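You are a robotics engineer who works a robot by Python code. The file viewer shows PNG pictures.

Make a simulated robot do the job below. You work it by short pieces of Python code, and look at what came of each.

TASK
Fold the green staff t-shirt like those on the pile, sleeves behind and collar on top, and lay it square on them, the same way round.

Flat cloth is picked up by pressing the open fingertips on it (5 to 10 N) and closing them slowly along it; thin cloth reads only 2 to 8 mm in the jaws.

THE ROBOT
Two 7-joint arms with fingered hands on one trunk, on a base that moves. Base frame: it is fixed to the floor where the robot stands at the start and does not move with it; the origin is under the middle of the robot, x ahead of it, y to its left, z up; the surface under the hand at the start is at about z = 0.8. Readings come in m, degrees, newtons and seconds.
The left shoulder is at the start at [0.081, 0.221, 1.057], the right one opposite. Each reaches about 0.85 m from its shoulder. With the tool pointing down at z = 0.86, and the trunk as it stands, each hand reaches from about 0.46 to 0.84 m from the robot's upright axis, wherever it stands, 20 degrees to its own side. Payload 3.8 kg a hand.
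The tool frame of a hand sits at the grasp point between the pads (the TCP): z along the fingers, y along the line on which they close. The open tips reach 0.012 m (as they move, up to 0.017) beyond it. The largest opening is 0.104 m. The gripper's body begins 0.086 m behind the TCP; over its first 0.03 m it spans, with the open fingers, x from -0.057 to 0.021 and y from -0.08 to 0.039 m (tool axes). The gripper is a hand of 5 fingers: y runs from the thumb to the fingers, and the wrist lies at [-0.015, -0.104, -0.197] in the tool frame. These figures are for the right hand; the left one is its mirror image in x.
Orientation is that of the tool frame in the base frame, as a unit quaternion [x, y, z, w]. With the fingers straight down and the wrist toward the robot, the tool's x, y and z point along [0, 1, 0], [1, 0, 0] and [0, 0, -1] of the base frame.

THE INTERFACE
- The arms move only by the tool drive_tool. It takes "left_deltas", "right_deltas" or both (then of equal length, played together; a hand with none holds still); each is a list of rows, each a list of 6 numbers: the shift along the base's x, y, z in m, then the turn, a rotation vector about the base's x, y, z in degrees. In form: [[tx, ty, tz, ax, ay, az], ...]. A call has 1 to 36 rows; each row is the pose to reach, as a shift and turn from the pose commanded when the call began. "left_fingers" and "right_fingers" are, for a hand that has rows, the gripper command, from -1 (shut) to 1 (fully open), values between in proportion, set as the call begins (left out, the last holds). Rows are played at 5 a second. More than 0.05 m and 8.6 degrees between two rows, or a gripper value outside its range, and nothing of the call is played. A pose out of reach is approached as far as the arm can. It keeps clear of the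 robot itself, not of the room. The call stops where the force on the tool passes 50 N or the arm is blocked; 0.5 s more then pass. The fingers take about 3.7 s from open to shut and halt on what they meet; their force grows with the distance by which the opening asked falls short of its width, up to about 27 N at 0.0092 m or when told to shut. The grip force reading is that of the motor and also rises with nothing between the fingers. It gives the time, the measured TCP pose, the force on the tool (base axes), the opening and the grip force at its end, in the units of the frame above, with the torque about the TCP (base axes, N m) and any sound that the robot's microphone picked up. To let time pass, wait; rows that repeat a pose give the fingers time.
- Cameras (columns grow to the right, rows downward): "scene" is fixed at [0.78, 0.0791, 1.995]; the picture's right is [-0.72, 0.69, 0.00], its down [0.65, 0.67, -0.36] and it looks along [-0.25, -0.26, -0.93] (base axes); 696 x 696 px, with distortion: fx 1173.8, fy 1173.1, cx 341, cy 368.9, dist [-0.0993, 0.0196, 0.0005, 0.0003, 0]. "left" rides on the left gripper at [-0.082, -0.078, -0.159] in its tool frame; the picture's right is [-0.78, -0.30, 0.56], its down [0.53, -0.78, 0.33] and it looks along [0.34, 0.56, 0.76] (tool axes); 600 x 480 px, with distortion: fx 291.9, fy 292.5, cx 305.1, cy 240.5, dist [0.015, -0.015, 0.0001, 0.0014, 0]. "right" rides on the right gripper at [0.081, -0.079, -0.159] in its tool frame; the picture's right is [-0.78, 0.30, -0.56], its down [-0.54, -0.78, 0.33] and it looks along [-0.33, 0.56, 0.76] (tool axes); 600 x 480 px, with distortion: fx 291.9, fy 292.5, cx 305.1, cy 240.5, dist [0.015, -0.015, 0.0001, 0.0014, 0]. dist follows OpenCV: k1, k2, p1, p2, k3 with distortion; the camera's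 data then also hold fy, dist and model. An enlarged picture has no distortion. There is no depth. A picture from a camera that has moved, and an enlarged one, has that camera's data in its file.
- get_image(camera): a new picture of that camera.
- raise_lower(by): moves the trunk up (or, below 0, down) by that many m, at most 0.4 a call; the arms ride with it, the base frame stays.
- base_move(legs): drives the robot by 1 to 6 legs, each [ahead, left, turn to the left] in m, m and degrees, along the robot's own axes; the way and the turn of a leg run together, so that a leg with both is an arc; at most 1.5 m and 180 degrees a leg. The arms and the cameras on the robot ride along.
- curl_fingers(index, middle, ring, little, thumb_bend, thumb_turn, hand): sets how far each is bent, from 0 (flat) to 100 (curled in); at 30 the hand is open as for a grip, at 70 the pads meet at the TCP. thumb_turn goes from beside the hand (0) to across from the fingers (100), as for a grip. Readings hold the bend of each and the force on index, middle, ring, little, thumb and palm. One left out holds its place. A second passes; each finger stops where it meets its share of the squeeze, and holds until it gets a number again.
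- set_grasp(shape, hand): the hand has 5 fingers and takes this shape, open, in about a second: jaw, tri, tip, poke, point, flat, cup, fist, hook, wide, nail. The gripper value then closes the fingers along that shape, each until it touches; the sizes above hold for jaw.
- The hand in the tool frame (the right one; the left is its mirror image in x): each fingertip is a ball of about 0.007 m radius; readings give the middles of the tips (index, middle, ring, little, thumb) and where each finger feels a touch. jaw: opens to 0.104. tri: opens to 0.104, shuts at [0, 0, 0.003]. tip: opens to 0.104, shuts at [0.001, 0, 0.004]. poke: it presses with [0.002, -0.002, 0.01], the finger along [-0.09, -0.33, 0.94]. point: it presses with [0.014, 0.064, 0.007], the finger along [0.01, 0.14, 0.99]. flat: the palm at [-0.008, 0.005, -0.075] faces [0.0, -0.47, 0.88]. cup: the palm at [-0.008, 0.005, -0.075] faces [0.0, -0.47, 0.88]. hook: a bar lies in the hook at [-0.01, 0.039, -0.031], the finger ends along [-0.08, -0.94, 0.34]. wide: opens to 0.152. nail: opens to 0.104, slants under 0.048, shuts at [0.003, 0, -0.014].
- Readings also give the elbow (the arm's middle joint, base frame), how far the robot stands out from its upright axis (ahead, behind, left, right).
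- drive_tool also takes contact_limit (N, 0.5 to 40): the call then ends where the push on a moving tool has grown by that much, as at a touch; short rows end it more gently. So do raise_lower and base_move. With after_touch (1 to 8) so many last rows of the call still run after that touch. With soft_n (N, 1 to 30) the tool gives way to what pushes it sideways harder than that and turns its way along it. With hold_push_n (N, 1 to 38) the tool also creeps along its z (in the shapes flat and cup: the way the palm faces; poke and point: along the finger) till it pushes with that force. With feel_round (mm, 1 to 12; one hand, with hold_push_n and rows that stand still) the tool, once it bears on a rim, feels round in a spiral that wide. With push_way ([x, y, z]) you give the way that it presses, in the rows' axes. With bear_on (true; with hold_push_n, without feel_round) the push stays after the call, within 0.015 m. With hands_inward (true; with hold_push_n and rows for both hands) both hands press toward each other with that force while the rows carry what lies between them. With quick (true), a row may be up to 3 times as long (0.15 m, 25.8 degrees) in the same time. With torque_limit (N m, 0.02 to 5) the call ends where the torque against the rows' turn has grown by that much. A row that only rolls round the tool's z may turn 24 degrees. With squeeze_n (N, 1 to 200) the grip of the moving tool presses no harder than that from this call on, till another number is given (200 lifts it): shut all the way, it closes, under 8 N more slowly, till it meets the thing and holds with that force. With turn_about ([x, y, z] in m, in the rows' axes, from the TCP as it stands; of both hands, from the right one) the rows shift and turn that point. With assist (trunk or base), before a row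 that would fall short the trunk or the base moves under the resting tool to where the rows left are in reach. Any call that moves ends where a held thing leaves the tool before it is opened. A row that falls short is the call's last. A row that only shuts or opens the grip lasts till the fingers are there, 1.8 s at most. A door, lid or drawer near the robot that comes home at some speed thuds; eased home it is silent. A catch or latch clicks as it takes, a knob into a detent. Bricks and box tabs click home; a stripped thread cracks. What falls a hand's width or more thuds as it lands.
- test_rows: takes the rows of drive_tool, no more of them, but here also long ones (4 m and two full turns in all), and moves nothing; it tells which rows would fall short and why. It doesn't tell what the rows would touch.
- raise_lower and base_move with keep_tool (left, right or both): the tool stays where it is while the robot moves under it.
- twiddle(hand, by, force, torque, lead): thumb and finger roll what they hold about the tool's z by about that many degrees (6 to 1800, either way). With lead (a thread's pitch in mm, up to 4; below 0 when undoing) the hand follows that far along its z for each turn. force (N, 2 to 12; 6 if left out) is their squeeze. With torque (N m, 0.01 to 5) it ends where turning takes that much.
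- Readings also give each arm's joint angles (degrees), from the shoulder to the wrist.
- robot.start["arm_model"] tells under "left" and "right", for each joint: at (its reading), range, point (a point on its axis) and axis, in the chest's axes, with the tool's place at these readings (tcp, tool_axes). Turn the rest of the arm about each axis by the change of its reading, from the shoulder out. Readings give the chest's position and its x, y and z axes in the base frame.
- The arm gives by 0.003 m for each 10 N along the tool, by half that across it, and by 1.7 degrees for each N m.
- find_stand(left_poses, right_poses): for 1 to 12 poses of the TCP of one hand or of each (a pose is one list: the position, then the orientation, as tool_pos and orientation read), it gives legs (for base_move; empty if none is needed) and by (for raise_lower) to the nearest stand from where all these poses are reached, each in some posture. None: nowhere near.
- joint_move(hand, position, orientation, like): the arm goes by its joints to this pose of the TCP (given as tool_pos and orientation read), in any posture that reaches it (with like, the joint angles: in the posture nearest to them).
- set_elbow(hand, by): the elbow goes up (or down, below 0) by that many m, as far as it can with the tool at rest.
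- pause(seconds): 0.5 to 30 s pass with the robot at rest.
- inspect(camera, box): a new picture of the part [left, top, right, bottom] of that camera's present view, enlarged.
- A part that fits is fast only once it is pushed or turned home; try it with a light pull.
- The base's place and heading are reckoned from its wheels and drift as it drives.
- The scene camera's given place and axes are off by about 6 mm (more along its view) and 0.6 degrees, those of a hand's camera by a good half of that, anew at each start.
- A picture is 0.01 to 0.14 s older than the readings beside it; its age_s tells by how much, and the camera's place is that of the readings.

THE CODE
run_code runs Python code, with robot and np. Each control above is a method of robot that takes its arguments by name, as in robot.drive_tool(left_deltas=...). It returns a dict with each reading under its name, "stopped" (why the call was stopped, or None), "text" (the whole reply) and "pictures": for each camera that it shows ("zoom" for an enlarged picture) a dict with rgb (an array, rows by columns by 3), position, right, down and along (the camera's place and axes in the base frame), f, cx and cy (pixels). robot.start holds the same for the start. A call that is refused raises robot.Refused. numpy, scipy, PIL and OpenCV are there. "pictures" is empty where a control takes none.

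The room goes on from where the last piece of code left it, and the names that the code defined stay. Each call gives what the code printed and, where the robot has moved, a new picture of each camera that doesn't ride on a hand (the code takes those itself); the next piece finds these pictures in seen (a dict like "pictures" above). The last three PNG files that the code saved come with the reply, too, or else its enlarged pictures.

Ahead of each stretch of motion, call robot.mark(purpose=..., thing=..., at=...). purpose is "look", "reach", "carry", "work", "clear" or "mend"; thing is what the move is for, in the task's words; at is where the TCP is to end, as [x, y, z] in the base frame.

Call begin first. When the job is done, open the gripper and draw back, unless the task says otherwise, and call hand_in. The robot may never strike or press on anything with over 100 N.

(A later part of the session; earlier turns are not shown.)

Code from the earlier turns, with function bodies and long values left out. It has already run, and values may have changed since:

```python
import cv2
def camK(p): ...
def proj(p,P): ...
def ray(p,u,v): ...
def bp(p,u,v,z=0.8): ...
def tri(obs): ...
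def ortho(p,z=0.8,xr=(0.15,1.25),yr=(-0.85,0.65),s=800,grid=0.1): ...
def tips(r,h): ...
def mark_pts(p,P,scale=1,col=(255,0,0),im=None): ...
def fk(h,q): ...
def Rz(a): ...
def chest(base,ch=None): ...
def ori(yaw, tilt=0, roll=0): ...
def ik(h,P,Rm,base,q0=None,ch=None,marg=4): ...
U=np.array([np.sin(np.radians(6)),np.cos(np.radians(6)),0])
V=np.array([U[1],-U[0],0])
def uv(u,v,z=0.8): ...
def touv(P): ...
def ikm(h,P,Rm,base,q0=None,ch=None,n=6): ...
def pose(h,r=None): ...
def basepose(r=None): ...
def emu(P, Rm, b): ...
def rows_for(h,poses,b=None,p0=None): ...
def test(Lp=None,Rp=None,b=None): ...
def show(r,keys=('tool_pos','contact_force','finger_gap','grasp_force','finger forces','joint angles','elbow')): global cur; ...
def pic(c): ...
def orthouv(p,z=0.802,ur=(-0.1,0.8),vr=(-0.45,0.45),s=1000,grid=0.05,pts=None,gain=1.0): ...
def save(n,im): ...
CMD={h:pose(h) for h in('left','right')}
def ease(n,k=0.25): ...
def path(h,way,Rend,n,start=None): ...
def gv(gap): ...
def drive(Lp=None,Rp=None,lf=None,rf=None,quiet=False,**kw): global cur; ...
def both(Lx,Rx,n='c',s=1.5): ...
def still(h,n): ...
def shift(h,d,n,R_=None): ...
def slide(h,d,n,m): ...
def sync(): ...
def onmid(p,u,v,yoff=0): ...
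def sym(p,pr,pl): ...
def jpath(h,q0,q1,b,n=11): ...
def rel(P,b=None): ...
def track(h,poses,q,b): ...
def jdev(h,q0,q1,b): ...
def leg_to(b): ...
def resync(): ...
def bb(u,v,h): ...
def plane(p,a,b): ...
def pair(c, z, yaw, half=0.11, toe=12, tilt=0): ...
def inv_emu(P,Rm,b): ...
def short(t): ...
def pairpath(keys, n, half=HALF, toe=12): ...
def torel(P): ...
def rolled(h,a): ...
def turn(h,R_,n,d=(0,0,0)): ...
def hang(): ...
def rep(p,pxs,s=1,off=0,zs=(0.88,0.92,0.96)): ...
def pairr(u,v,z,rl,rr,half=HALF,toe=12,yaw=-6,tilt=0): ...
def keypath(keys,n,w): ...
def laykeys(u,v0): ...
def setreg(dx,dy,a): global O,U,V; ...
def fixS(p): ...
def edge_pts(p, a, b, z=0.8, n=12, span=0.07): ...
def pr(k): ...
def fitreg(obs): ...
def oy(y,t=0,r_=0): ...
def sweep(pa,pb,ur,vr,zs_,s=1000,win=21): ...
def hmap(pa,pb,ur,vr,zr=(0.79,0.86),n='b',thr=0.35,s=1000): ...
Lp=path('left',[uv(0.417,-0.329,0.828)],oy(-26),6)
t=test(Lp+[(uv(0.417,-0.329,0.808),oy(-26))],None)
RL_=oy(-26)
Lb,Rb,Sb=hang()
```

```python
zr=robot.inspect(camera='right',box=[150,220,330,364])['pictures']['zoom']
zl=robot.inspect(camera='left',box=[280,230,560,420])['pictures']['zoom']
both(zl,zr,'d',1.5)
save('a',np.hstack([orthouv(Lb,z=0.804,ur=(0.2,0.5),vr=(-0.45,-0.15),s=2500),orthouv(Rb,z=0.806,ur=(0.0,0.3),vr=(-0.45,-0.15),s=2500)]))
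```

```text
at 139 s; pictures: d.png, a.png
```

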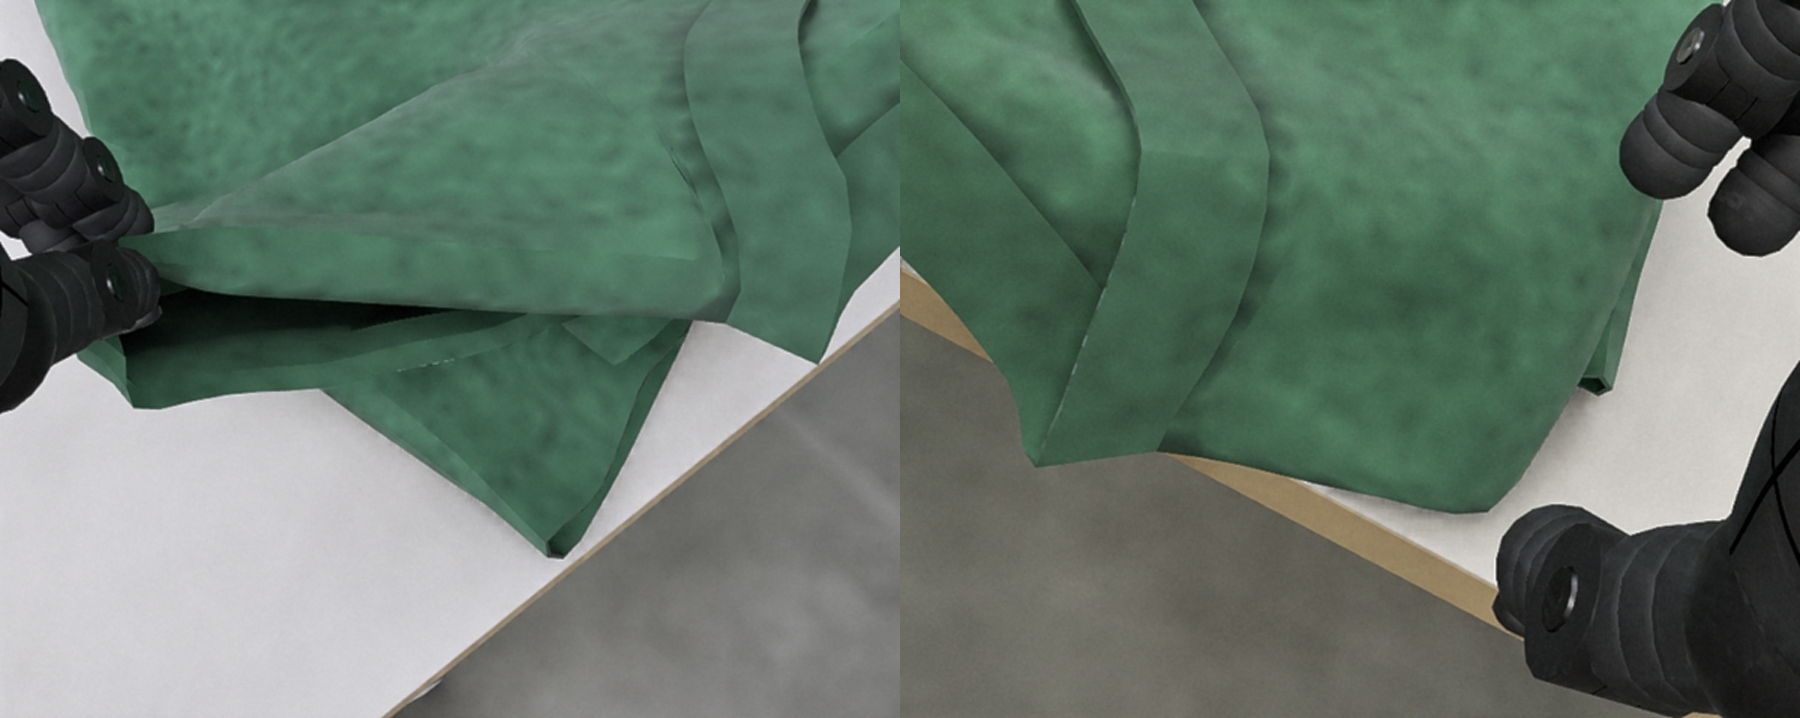

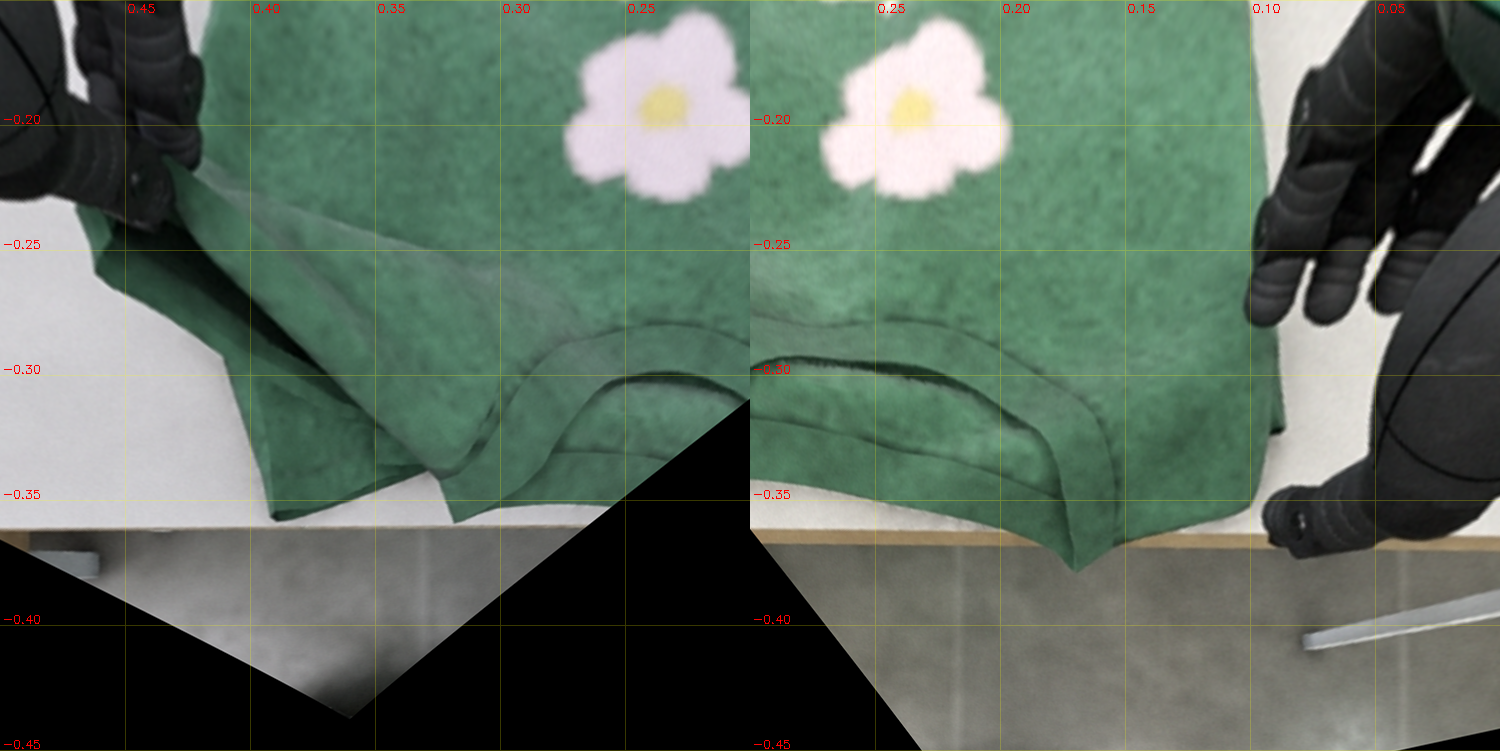

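```python
RR_=oy(24)
Rp=path('right',[uv(0.119,-0.342,0.826)],RR_,7)
t=test(None,Rp+[(uv(0.119,-0.342,0.808),RR_)]);print(t)
if t.startswith('every'):
    r=drive(None,Rp,None,gv(0.026),quiet=True)
    Rb=pic('right'); tr=tips(r,'right')
    save('a',orthouv(Rb,z=0.806,ur=(0.0,0.3),vr=(-0.45,-0.15),s=2500,pts=tr)); print([touv(p).tolist() for p in tr])
```

```text
every row is in reach
  NOTE ["right joints allow a turn about the tool's z of: [130.0, -210.0]"]
[[0.134, -0.327], [0.12, -0.319], [0.106, -0.31], [0.093, -0.3], [0.108, -0.359]]
at 141 s; pictures: scene, a.png
```

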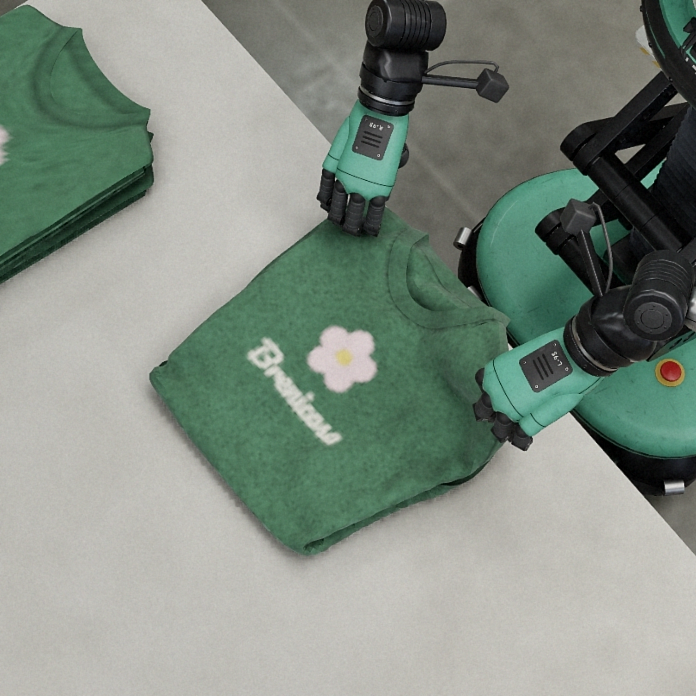

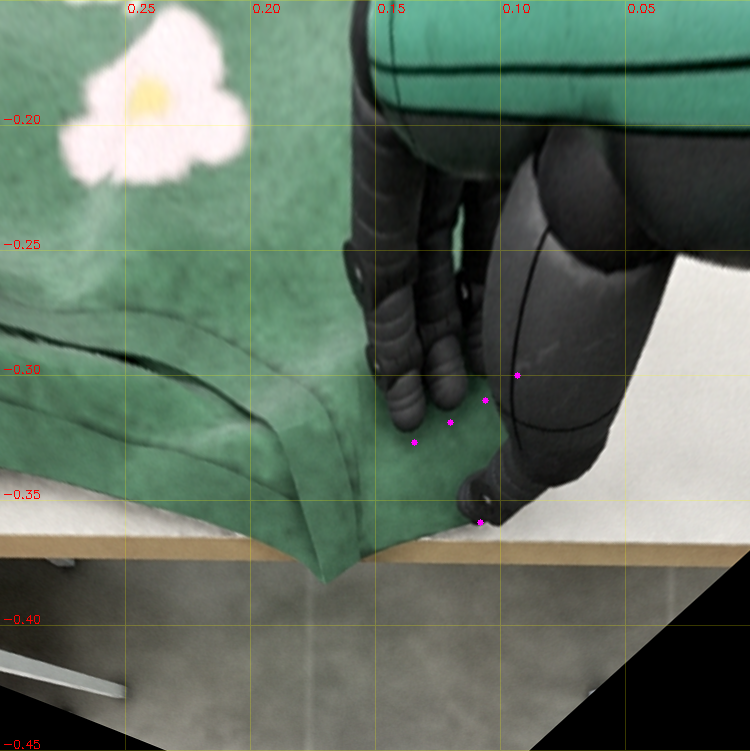

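```python
r=drive(None,slide('right',-0.002*V+[0,0,-0.002],2,5),hold_push_n=6)
CMD['right']=(CMD['right'][0],RR_)
r=drive(None,slide('right',0.006*RR_[:,1],4,4),None,-1,hold_push_n=6)
CMD['right']=(CMD['right'][0]-[0,0,0.002],RR_)
Lp=[CMD['left']]*4+path('left',[uv(0.408,-0.24,0.96)],oy(-16),6)
Rp=path('right',[uv(0.12,-0.322,0.86),uv(0.117,-0.245,0.96)],oy(14),10)
r=drive(Lp,Rp)
Lb,Rb,Sb=hang()
```

```text
t 142.8 stopped None base [-0.1265, -0.1705, -6.7] chest [-0.0834, -0.177, 1.0666]
left {'tool_pos': [0.4128, -0.0774, 0.9144], 'contact_force': [0.0, -0.1, 0.0], 'finger_gap': 0.0, 'grasp_force': 26.8, 'finger forces': [0.1, 0.0, 0.0, 0.0, 0.0, 0.0], 'joint angles': [120.4, 62.3, -97.5, 123.1, 71.0, -67.6, 53.5], 'elbow': [0.1659, 0.2618, 1.0982]}
   uv [ 0.405 -0.277]
right {'tool_pos': [0.321, -0.3562, 0.819], 'contact_force': [1.2, -2.1, 7.2], 'finger_gap': 0.0252, 'grasp_force': 0.1, 'finger forces': [0.0, 0.0, 0.1, 0.0, 0.0, 0.1], 'joint angles': [111.4, 67.2, -105.3, 132.5, 60.7, -52.1, 43.9], 'elbow': [0.037, -0.674, 1.0658]}
   uv [ 0.12  -0.344]
  NOTE ["right joints allow a turn about the tool's z of: [120.0, -210.0]"]
t 145.0 stopped None base [-0.1265, -0.1705, -6.7] chest [-0.0832, -0.1769, 1.0665]
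left {'tool_pos': [0.413, -0.0773, 0.9144], 'contact_force': [-0.1, -0.1, 0.0], 'finger_gap': 0.0, 'grasp_force': 26.7, 'finger forces': [0.0, 0.0, 0.0, 0.0, 0.0, 0.0], 'joint angles': [120.5, 62.3, -97.4, 123.1, 71.1, -67.7, 53.5], 'elbow': [0.166, 0.2629, 1.0979]}
   uv [ 0.405 -0.276]
right {'tool_pos': [0.3253, -0.3531, 0.8186], 'contact_force': [1.0, -0.8, 4.5], 'finger_gap': 0.0, 'grasp_force': 27.2, 'finger forces': [0.0, 0.0, 0.1, 0.1, 0.0, 0.0], 'joint angles': [111.2, 66.2, -105.0, 131.6, 60.9, -52.0, 43.9], 'elbow': [0.0418, -0.6719, 1.0658]}
   uv [ 0.123 -0.34 ]
  NOTE ["right joints allow a turn about the tool's z of: [130.0, -200.0]"]
t 147.7 stopped None base [-0.1265, -0.1705, -6.7] chest [-0.083, -0.1767, 1.0673]
left {'tool_pos': [0.4488, -0.0773, 0.9595], 'contact_force': [0.2, -0.2, -0.2], 'finger_gap': 0.0, 'grasp_force': 26.7, 'finger forces': [0.0, 0.0, 0.1, 0.0, 0.1, 0.1], 'joint angles': [122.9, 57.1, -94.2, 113.9, 75.1, -71.9, 51.7], 'elbow': [0.1819, 0.2451, 1.114]}
   uv [ 0.409 -0.241]
right {'tool_pos': [0.4193, -0.3679, 0.9596], 'contact_force': [0.0, -0.2, 0.0], 'finger_gap': 0.0, 'grasp_force': 2.8, 'finger forces': [0.1, 0.0, 0.1, 0.0, 0.0, 0.0], 'joint angles': [122.1, 53.5, -93.9, 109.7, 81.6, -66.1, 38.0], 'elbow': [0.0901, -0.6391, 1.1162]}
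   uv [ 0.117 -0.245]
  NOTE ["left joints allow a turn about the tool's z of: [160.0, -150.0]", "right joints allow a turn about the tool's z of: [160.0, -130.0]"]
at 148 s; pictures: scene, c.png
```

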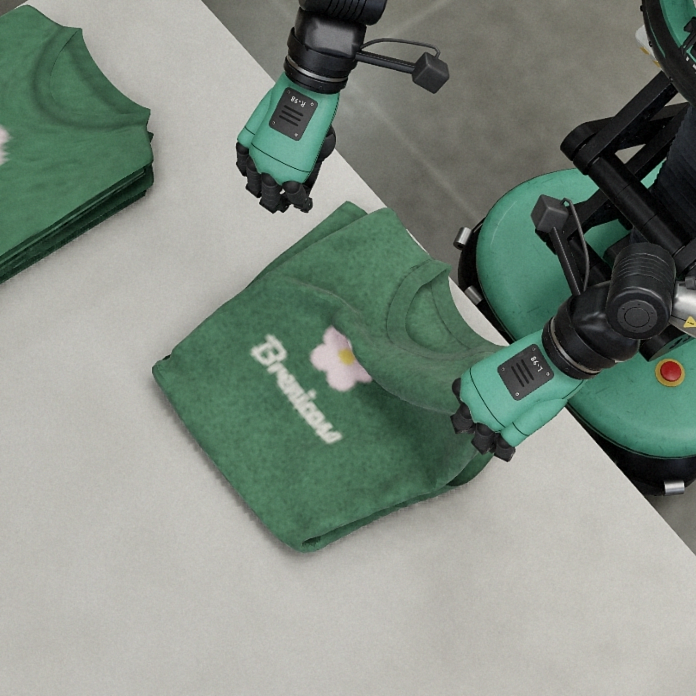

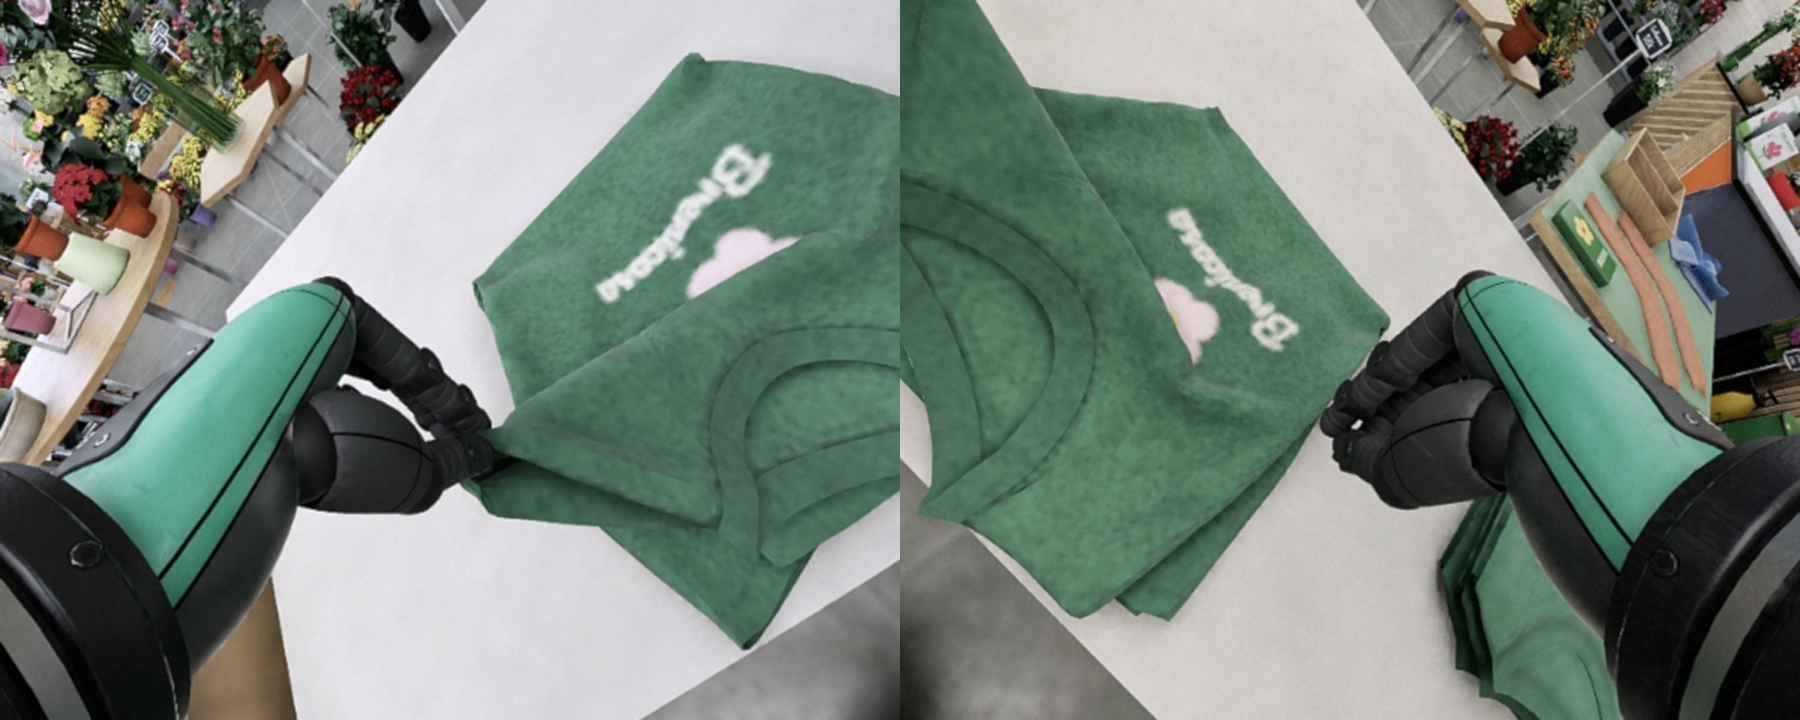

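```python
save('a',np.hstack([orthouv(Rb,z=0.808,ur=(0.0,0.35),vr=(-0.45,-0.1),s=2200),orthouv(Sb,z=0.808,ur=(0.0,0.35),vr=(-0.45,-0.1),s=2200,gain=1.3)]))
zr=robot.inspect(camera='right',box=[0,270,240,462])['pictures']['zoom']
save('b',cv2.resize(zr['rgb'],None,fx=1.8,fy=1.8,interpolation=cv2.INTER_CUBIC))
```

```text
at 148 s; pictures: a.png, b.png
```

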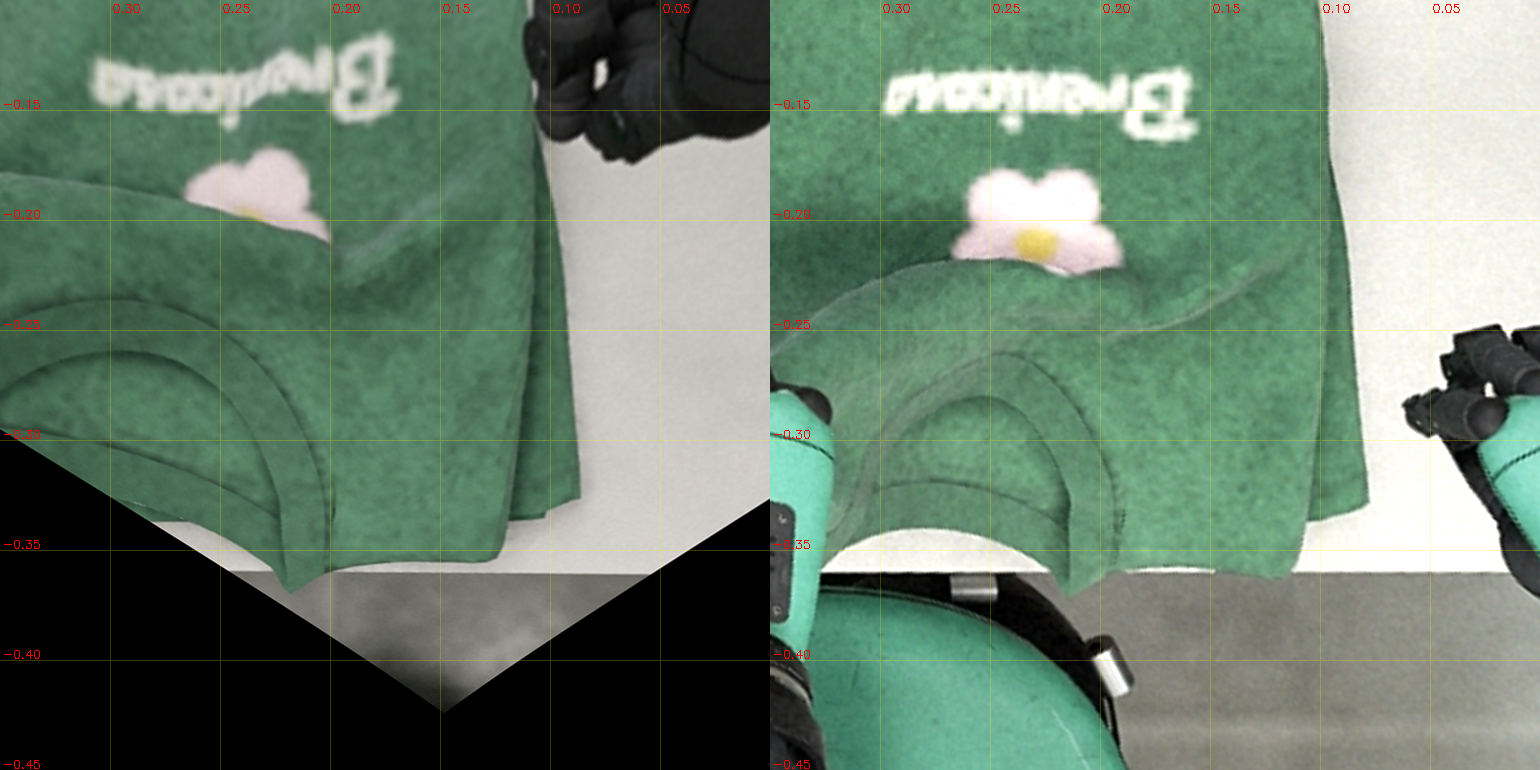

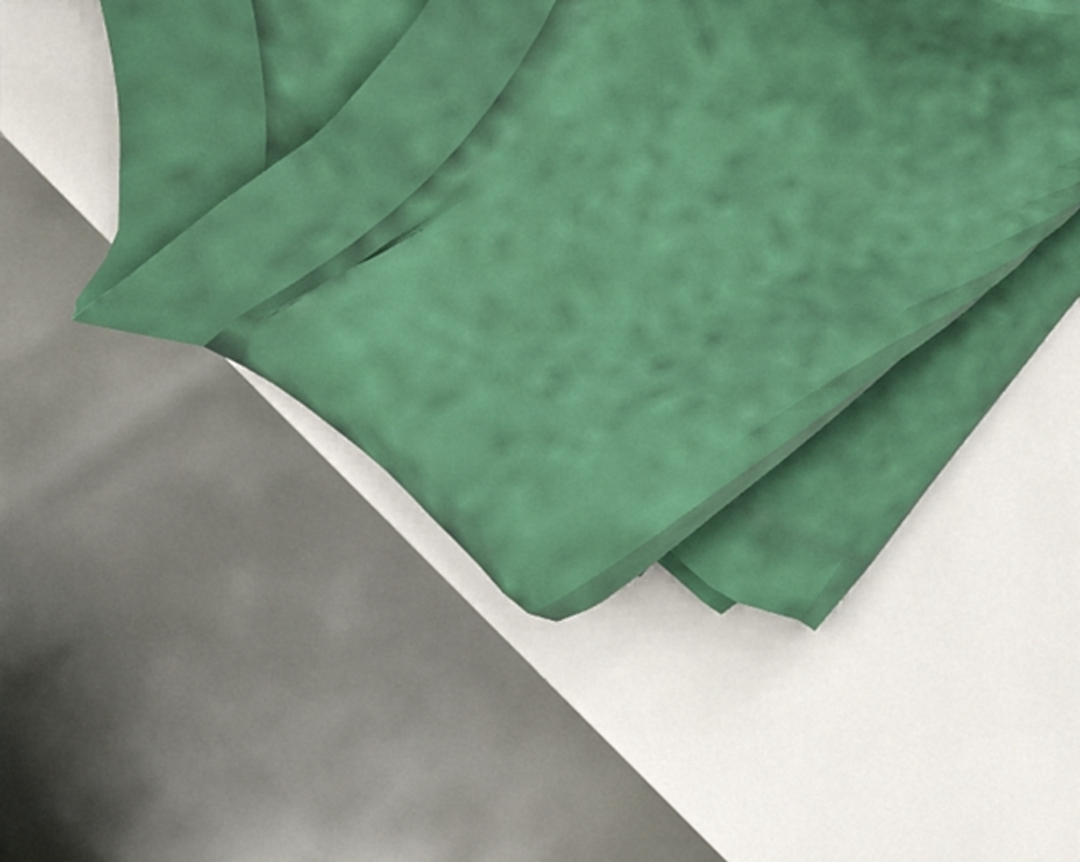

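```python
print(tri([(zr,545/1.8,618/1.8),(Sb,386,208)]))
RR_=oy(40,20)
Rp=path('right',[uv(0.105,-0.32,0.90),uv(0.118,-0.358,0.85)],RR_,10)
t=test(None,Rp+[(uv(0.125,-0.35,0.815),RR_),(uv(0.14,-0.335,0.822),RR_)]);print(t)
if t.startswith('every'):
    Rb0=Rb
    r=drive(None,Rp,None,gv(0.042))
    Rb=pic('right'); tr=tips(r,'right'); print([[*touv(p),round(p[2],3)] for p in tr])
    zr2=robot.inspect(camera='right',box=[150,200,380,384])['pictures']['zoom']
    save('b',cv2.resize(zr2['rgb'],None,fx=1.8,fy=1.8,interpolation=cv2.INTER_CUBIC))
    save('a',orthouv(Rb,z=0.815,ur=(0.0,0.3),vr=(-0.45,-0.15),s=2500,pts=tr))
```

```text
(array([ 0.31388689, -0.34892836,  0.8321303 ]), [np.float64(0.0034455224071995197), np.float64(0.0034455224071995283)])
every row is in reach
t 150.7 stopped None base [-0.1265, -0.1705, -6.7] chest [-0.0831, -0.1768, 1.0673]
left {'tool_pos': [0.4487, -0.0773, 0.9592], 'contact_force': [0.1, -0.2, -0.1], 'finger_gap': 0.0, 'grasp_force': 26.9, 'finger forces': [0.1, 0.0, 0.0, 0.0, 0.1, 0.1], 'joint angles': [122.9, 57.1, -94.2, 113.9, 75.0, -71.8, 51.8], 'elbow': [0.1819, 0.2451, 1.114]}
   uv [ 0.409 -0.241]
right {'tool_pos': [0.3068, -0.3571, 0.849], 'contact_force': [0.1, -0.7, 0.2], 'finger_gap': 0.0416, 'grasp_force': 0.1, 'finger forces': [0.0, 0.0, 0.0, 0.0, 0.0, 0.1], 'joint angles': [102.6, 85.0, -100.7, 138.0, 68.9, -25.2, 13.4], 'elbow': [-0.0518, -0.694, 1.0501]}
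   uv [ 0.117 -0.358]
  NOTE ["right joints allow a turn about the tool's z of: [0.0, 0.0]"]
[[np.float64(0.141), np.float64(-0.343), np.float64(0.854)], [np.float64(0.13), np.float64(-0.331), np.float64(0.855)], [np.float64(0.118), np.float64(-0.318), np.float64(0.859)], [np.float64(0.106), np.float64(-0.31), np.float64(0.871)], [np.float64(0.099), np.float64(-0.376), np.float64(0.836)]]
at 151 s; pictures: scene, b.png, a.png
```

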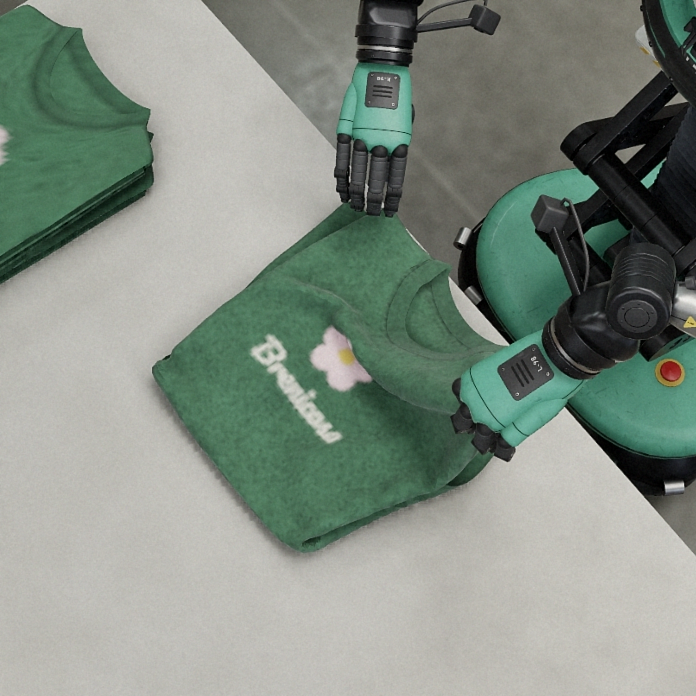

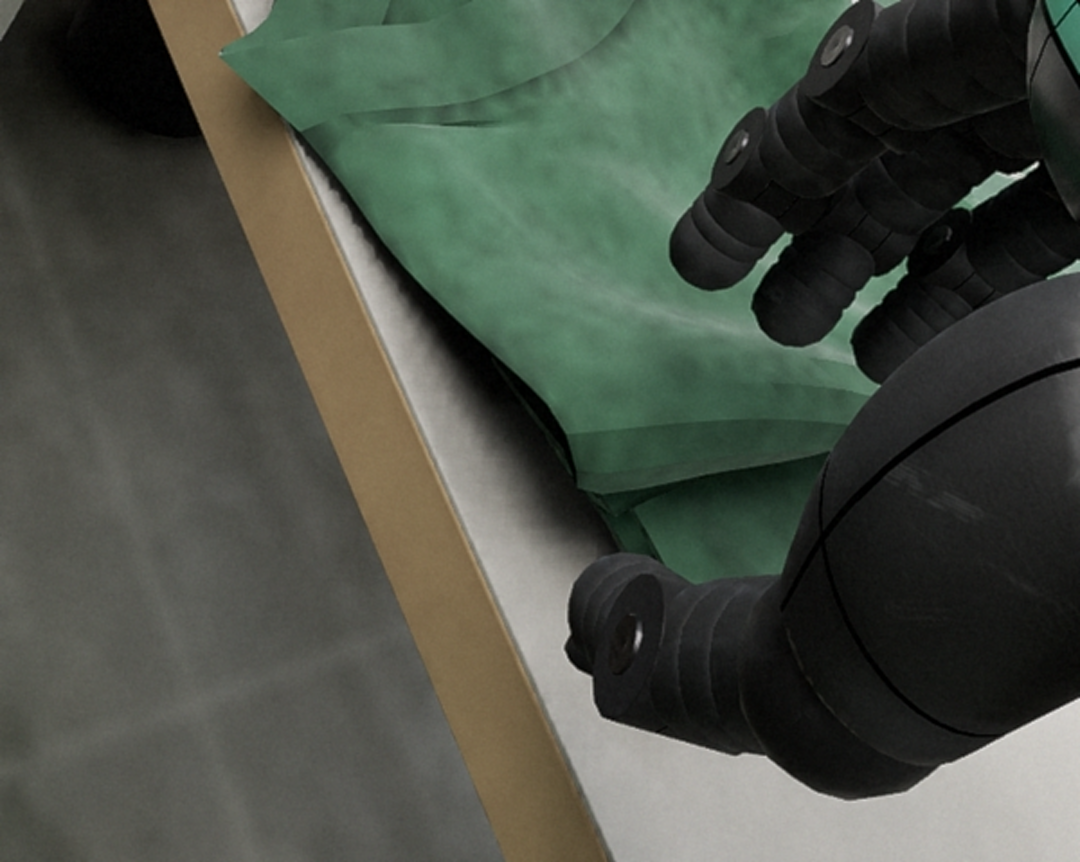

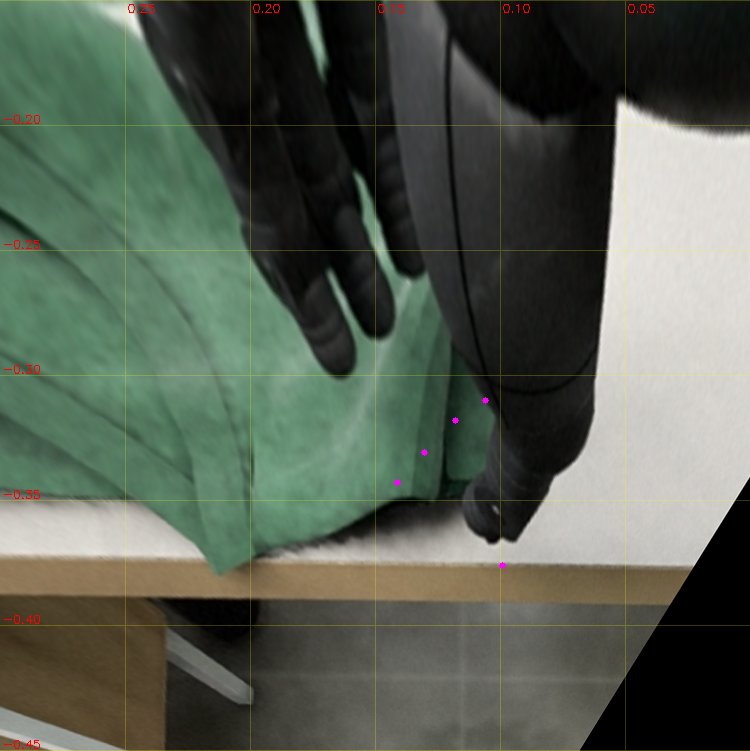

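```python
for a,b_ in (((528,611),(567,433)),((556,620),(578,487))):
    X,e=tri([(zr,a[0]/1.8,a[1]/1.8),(zr2,b_[0]/1.8,b_[1]/1.8)]); print(touv(X),round(X[2],3),np.round(e,4))
Rp=path('right',[uv(0.12,-0.356,0.83),uv(0.128,-0.349,0.8245),uv(0.142,-0.336,0.8245)],RR_,7)
r=drive(None,Rp,contact_limit=6)
zr3=robot.inspect(camera='right',box=[150,200,380,384])['pictures']['zoom']
save('b',cv2.resize(zr3['rgb'],None,fx=1.8,fy=1.8,interpolation=cv2.INTER_CUBIC))
print([np.r_[touv(p),round(p[2],3)].tolist() for p in tips(r,'right')])
```

```text
[ 0.132 -0.355] 0.823 [0.0012 0.0012]
[ 0.126 -0.353] 0.818 [0.0002 0.0002]
t 153.2 stopped None base [-0.1265, -0.1705, -6.7] chest [-0.0827, -0.1769, 1.0664]
left {'tool_pos': [0.4488, -0.0772, 0.9591], 'contact_force': [0.0, -0.2, -0.3], 'finger_gap': 0.0, 'grasp_force': 27.0, 'finger forces': [0.1, 0.1, 0.0, 0.1, 0.1, 0.0], 'joint angles': [123.0, 57.1, -94.2, 113.9, 75.1, -71.9, 51.8], 'elbow': [0.182, 0.245, 1.1129]}
   uv [ 0.409 -0.241]
right {'tool_pos': [0.3308, -0.3348, 0.8239], 'contact_force': [0.0, -0.6, 0.3], 'finger_gap': 0.0416, 'grasp_force': 0.2, 'finger forces': [0.1, 0.0, 0.0, 0.1, 0.0, 0.1], 'joint angles': [103.5, 75.9, -105.6, 133.2, 55.3, -23.4, 27.0], 'elbow': [-0.0059, -0.6871, 1.0472]}
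   uv [ 0.142 -0.336]
  NOTE ["right joints allow a turn about the tool's z of: [140.0, 0.0]"]
[[0.166, -0.321, 0.829], [0.154, -0.309, 0.83], [0.142, -0.296, 0.834], [0.13, -0.288, 0.846], [0.123, -0.355, 0.811]]
at 153 s; pictures: scene, b.png
```

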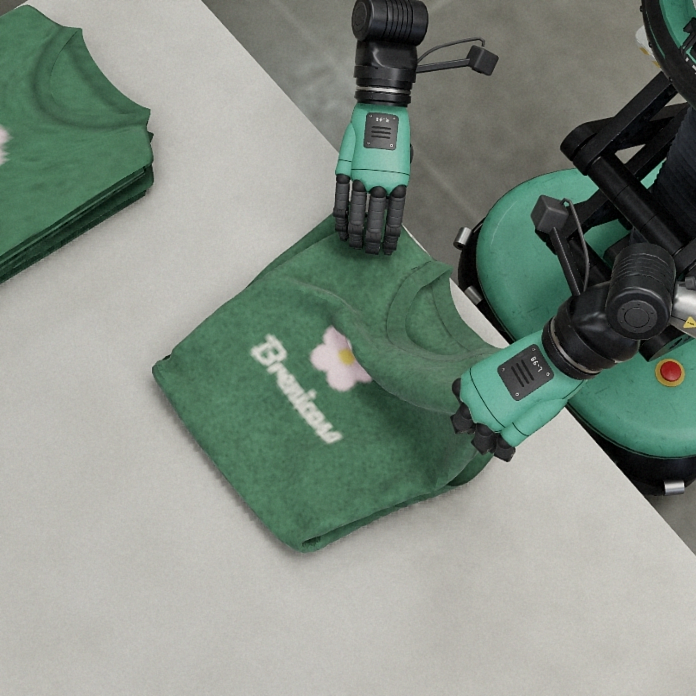

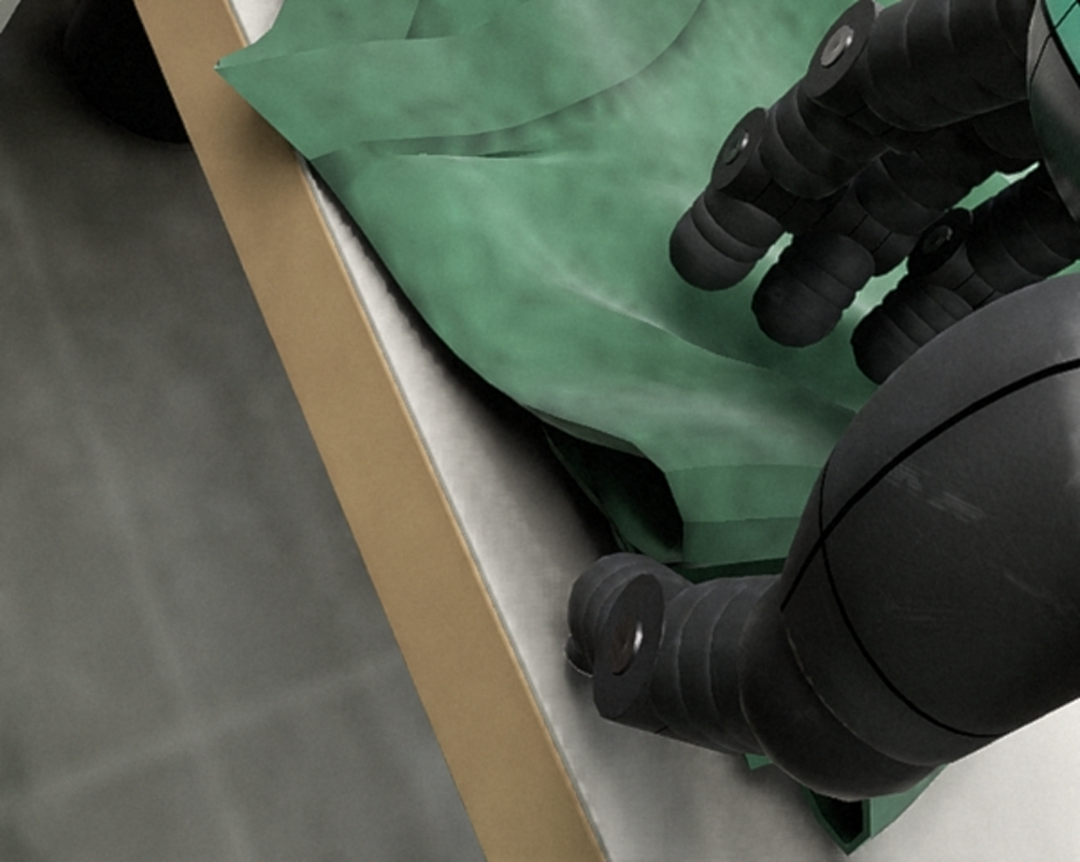

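```python
CMD['right']=(CMD['right'][0],RR_)
r=drive(None,slide('right',0.007*U+0.009*V+[0,0,0.002],6,4),None,-1)
zr3=robot.inspect(camera='right',box=[150,200,380,384])['pictures']['zoom']
save('b',cv2.resize(zr3['rgb'],None,fx=1.8,fy=1.8,interpolation=cv2.INTER_CUBIC))
if r['right_grasp_force']>15:
    r=drive(None,path('right',[uv(0.146,-0.315,0.865),uv(0.135,-0.27,0.925)],oy(22,10),8))
    Lb,Rb,Sb=hang()
```

```text
t 155.5 stopped None base [-0.1265, -0.1705, -6.7] chest [-0.0828, -0.1769, 1.0665]
left {'tool_pos': [0.4487, -0.0772, 0.9591], 'contact_force': [0.1, -0.2, -0.2], 'finger_gap': 0.0, 'grasp_force': 26.9, 'finger forces': [0.0, 0.0, 0.0, 0.0, 0.1, 0.1], 'joint angles': [123.0, 57.1, -94.2, 113.9, 75.1, -71.9, 51.8], 'elbow': [0.182, 0.245, 1.1129]}
   uv [ 0.409 -0.241]
right {'tool_pos': [0.3407, -0.3292, 0.8262], 'contact_force': [0.6, -0.6, 1.2], 'finger_gap': 0.0, 'grasp_force': 27.0, 'finger forces': [0.0, 0.0, 0.1, 0.0, 0.0, 0.1], 'joint angles': [103.4, 73.5, -104.7, 131.5, 55.2, -23.9, 28.1], 'elbow': [0.0059, -0.6839, 1.0471]}
   uv [ 0.148 -0.326]
  NOTE ["right joints allow a turn about the tool's z of: [140.0, 0.0]"]
t 158.2 stopped None base [-0.1266, -0.1705, -6.7] chest [-0.0832, -0.1769, 1.0685]
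left {'tool_pos': [0.4489, -0.0773, 0.9586], 'contact_force': [-0.1, -0.1, -0.3], 'finger_gap': 0.0, 'grasp_force': 27.4, 'finger forces': [0.0, 0.1, 0.0, 0.0, 0.1, 0.0], 'joint angles': [122.6, 57.1, -94.4, 113.9, 74.9, -71.6, 51.8], 'elbow': [0.1821, 0.2449, 1.1151]}
   uv [ 0.409 -0.241]
right {'tool_pos': [0.396, -0.3471, 0.9253], 'contact_force': [0.2, -0.1, -0.3], 'finger_gap': 0.0, 'grasp_force': 27.2, 'finger forces': [0.0, 0.0, 0.1, 0.0, 0.0, 0.0], 'joint angles': [116.3, 62.0, -95.4, 123.0, 68.9, -52.2, 40.5], 'elbow': [0.058, -0.662, 1.09]}
   uv [ 0.135 -0.27 ]
  NOTE ["right joints allow a turn about the tool's z of: [140.0, -190.0]"]
at 158 s; pictures: scene, b.png, c.png
```

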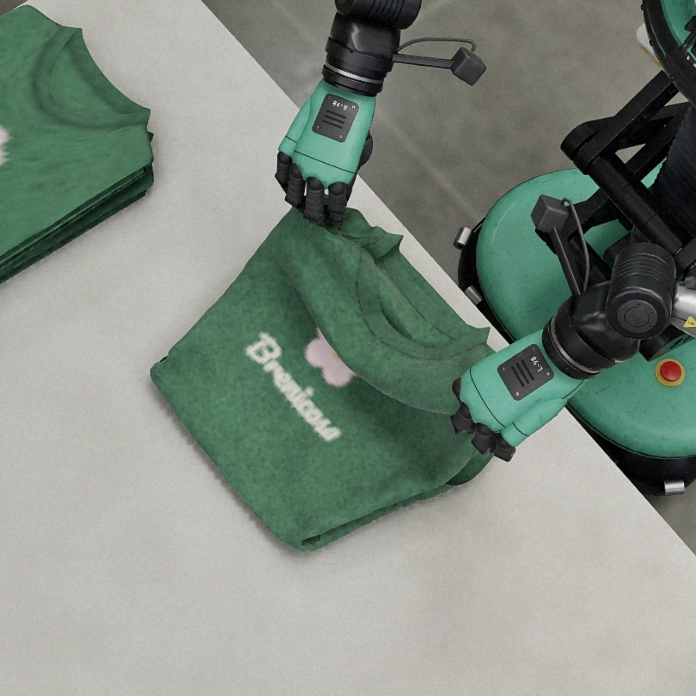

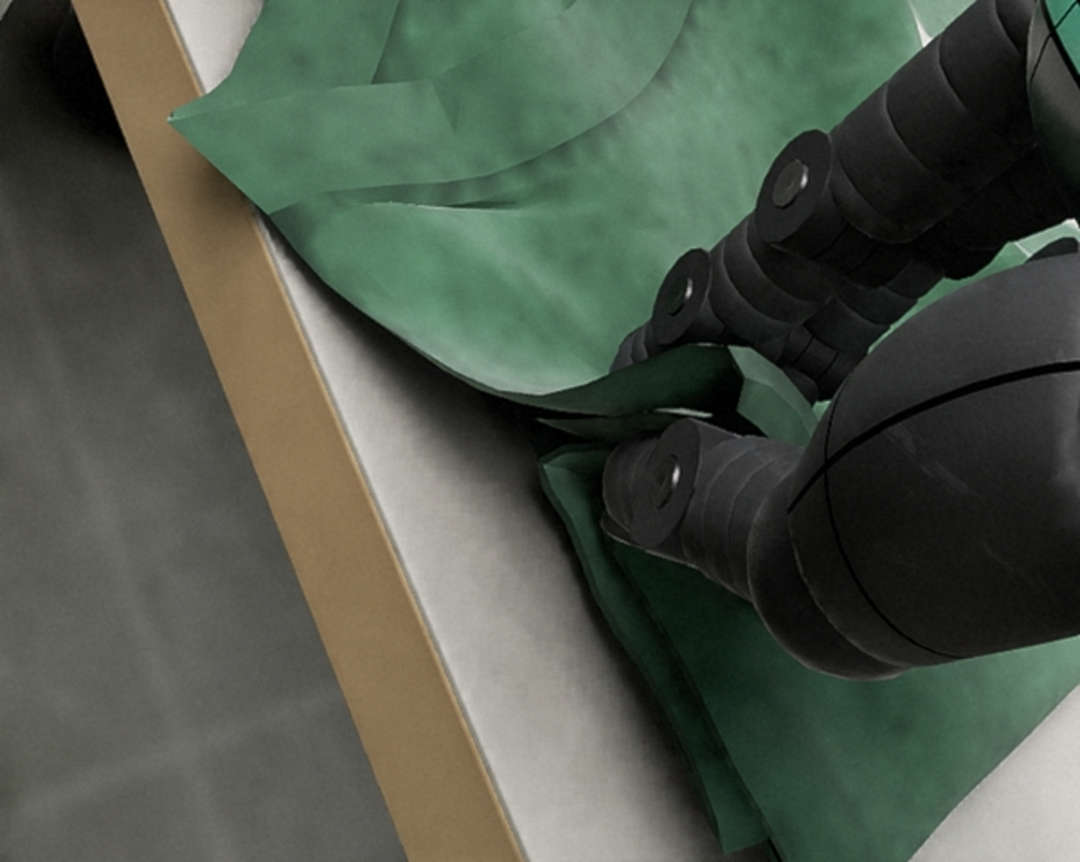

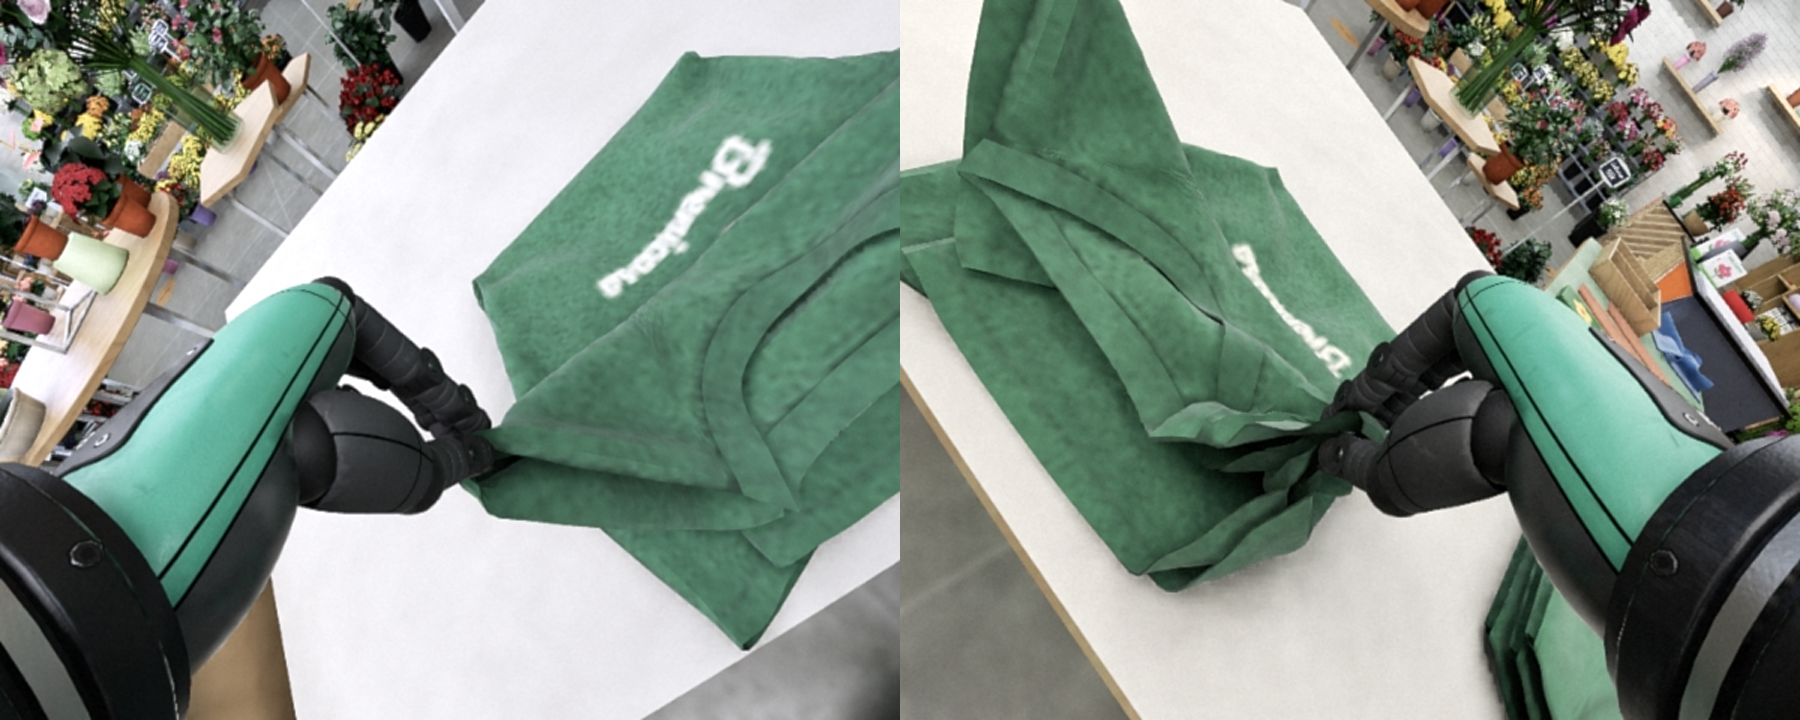

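```python
zr3=robot.inspect(camera='right',box=[120,230,360,422])['pictures']['zoom']
save('b',cv2.resize(np.clip(zr3['rgb']*1.5,0,255).astype(np.uint8),None,fx=2,fy=2,interpolation=cv2.INTER_CUBIC))
zs=fixS(robot.inspect(camera='scene',box=[230,150,430,350])['pictures']['zoom'])
save('a',cv2.resize(np.clip(zs['rgb']*1.5,0,255).astype(np.uint8),None,fx=1.4,fy=1.4,interpolation=cv2.INTER_CUBIC))
```

```text
at 159 s; pictures: b.png, a.png
```

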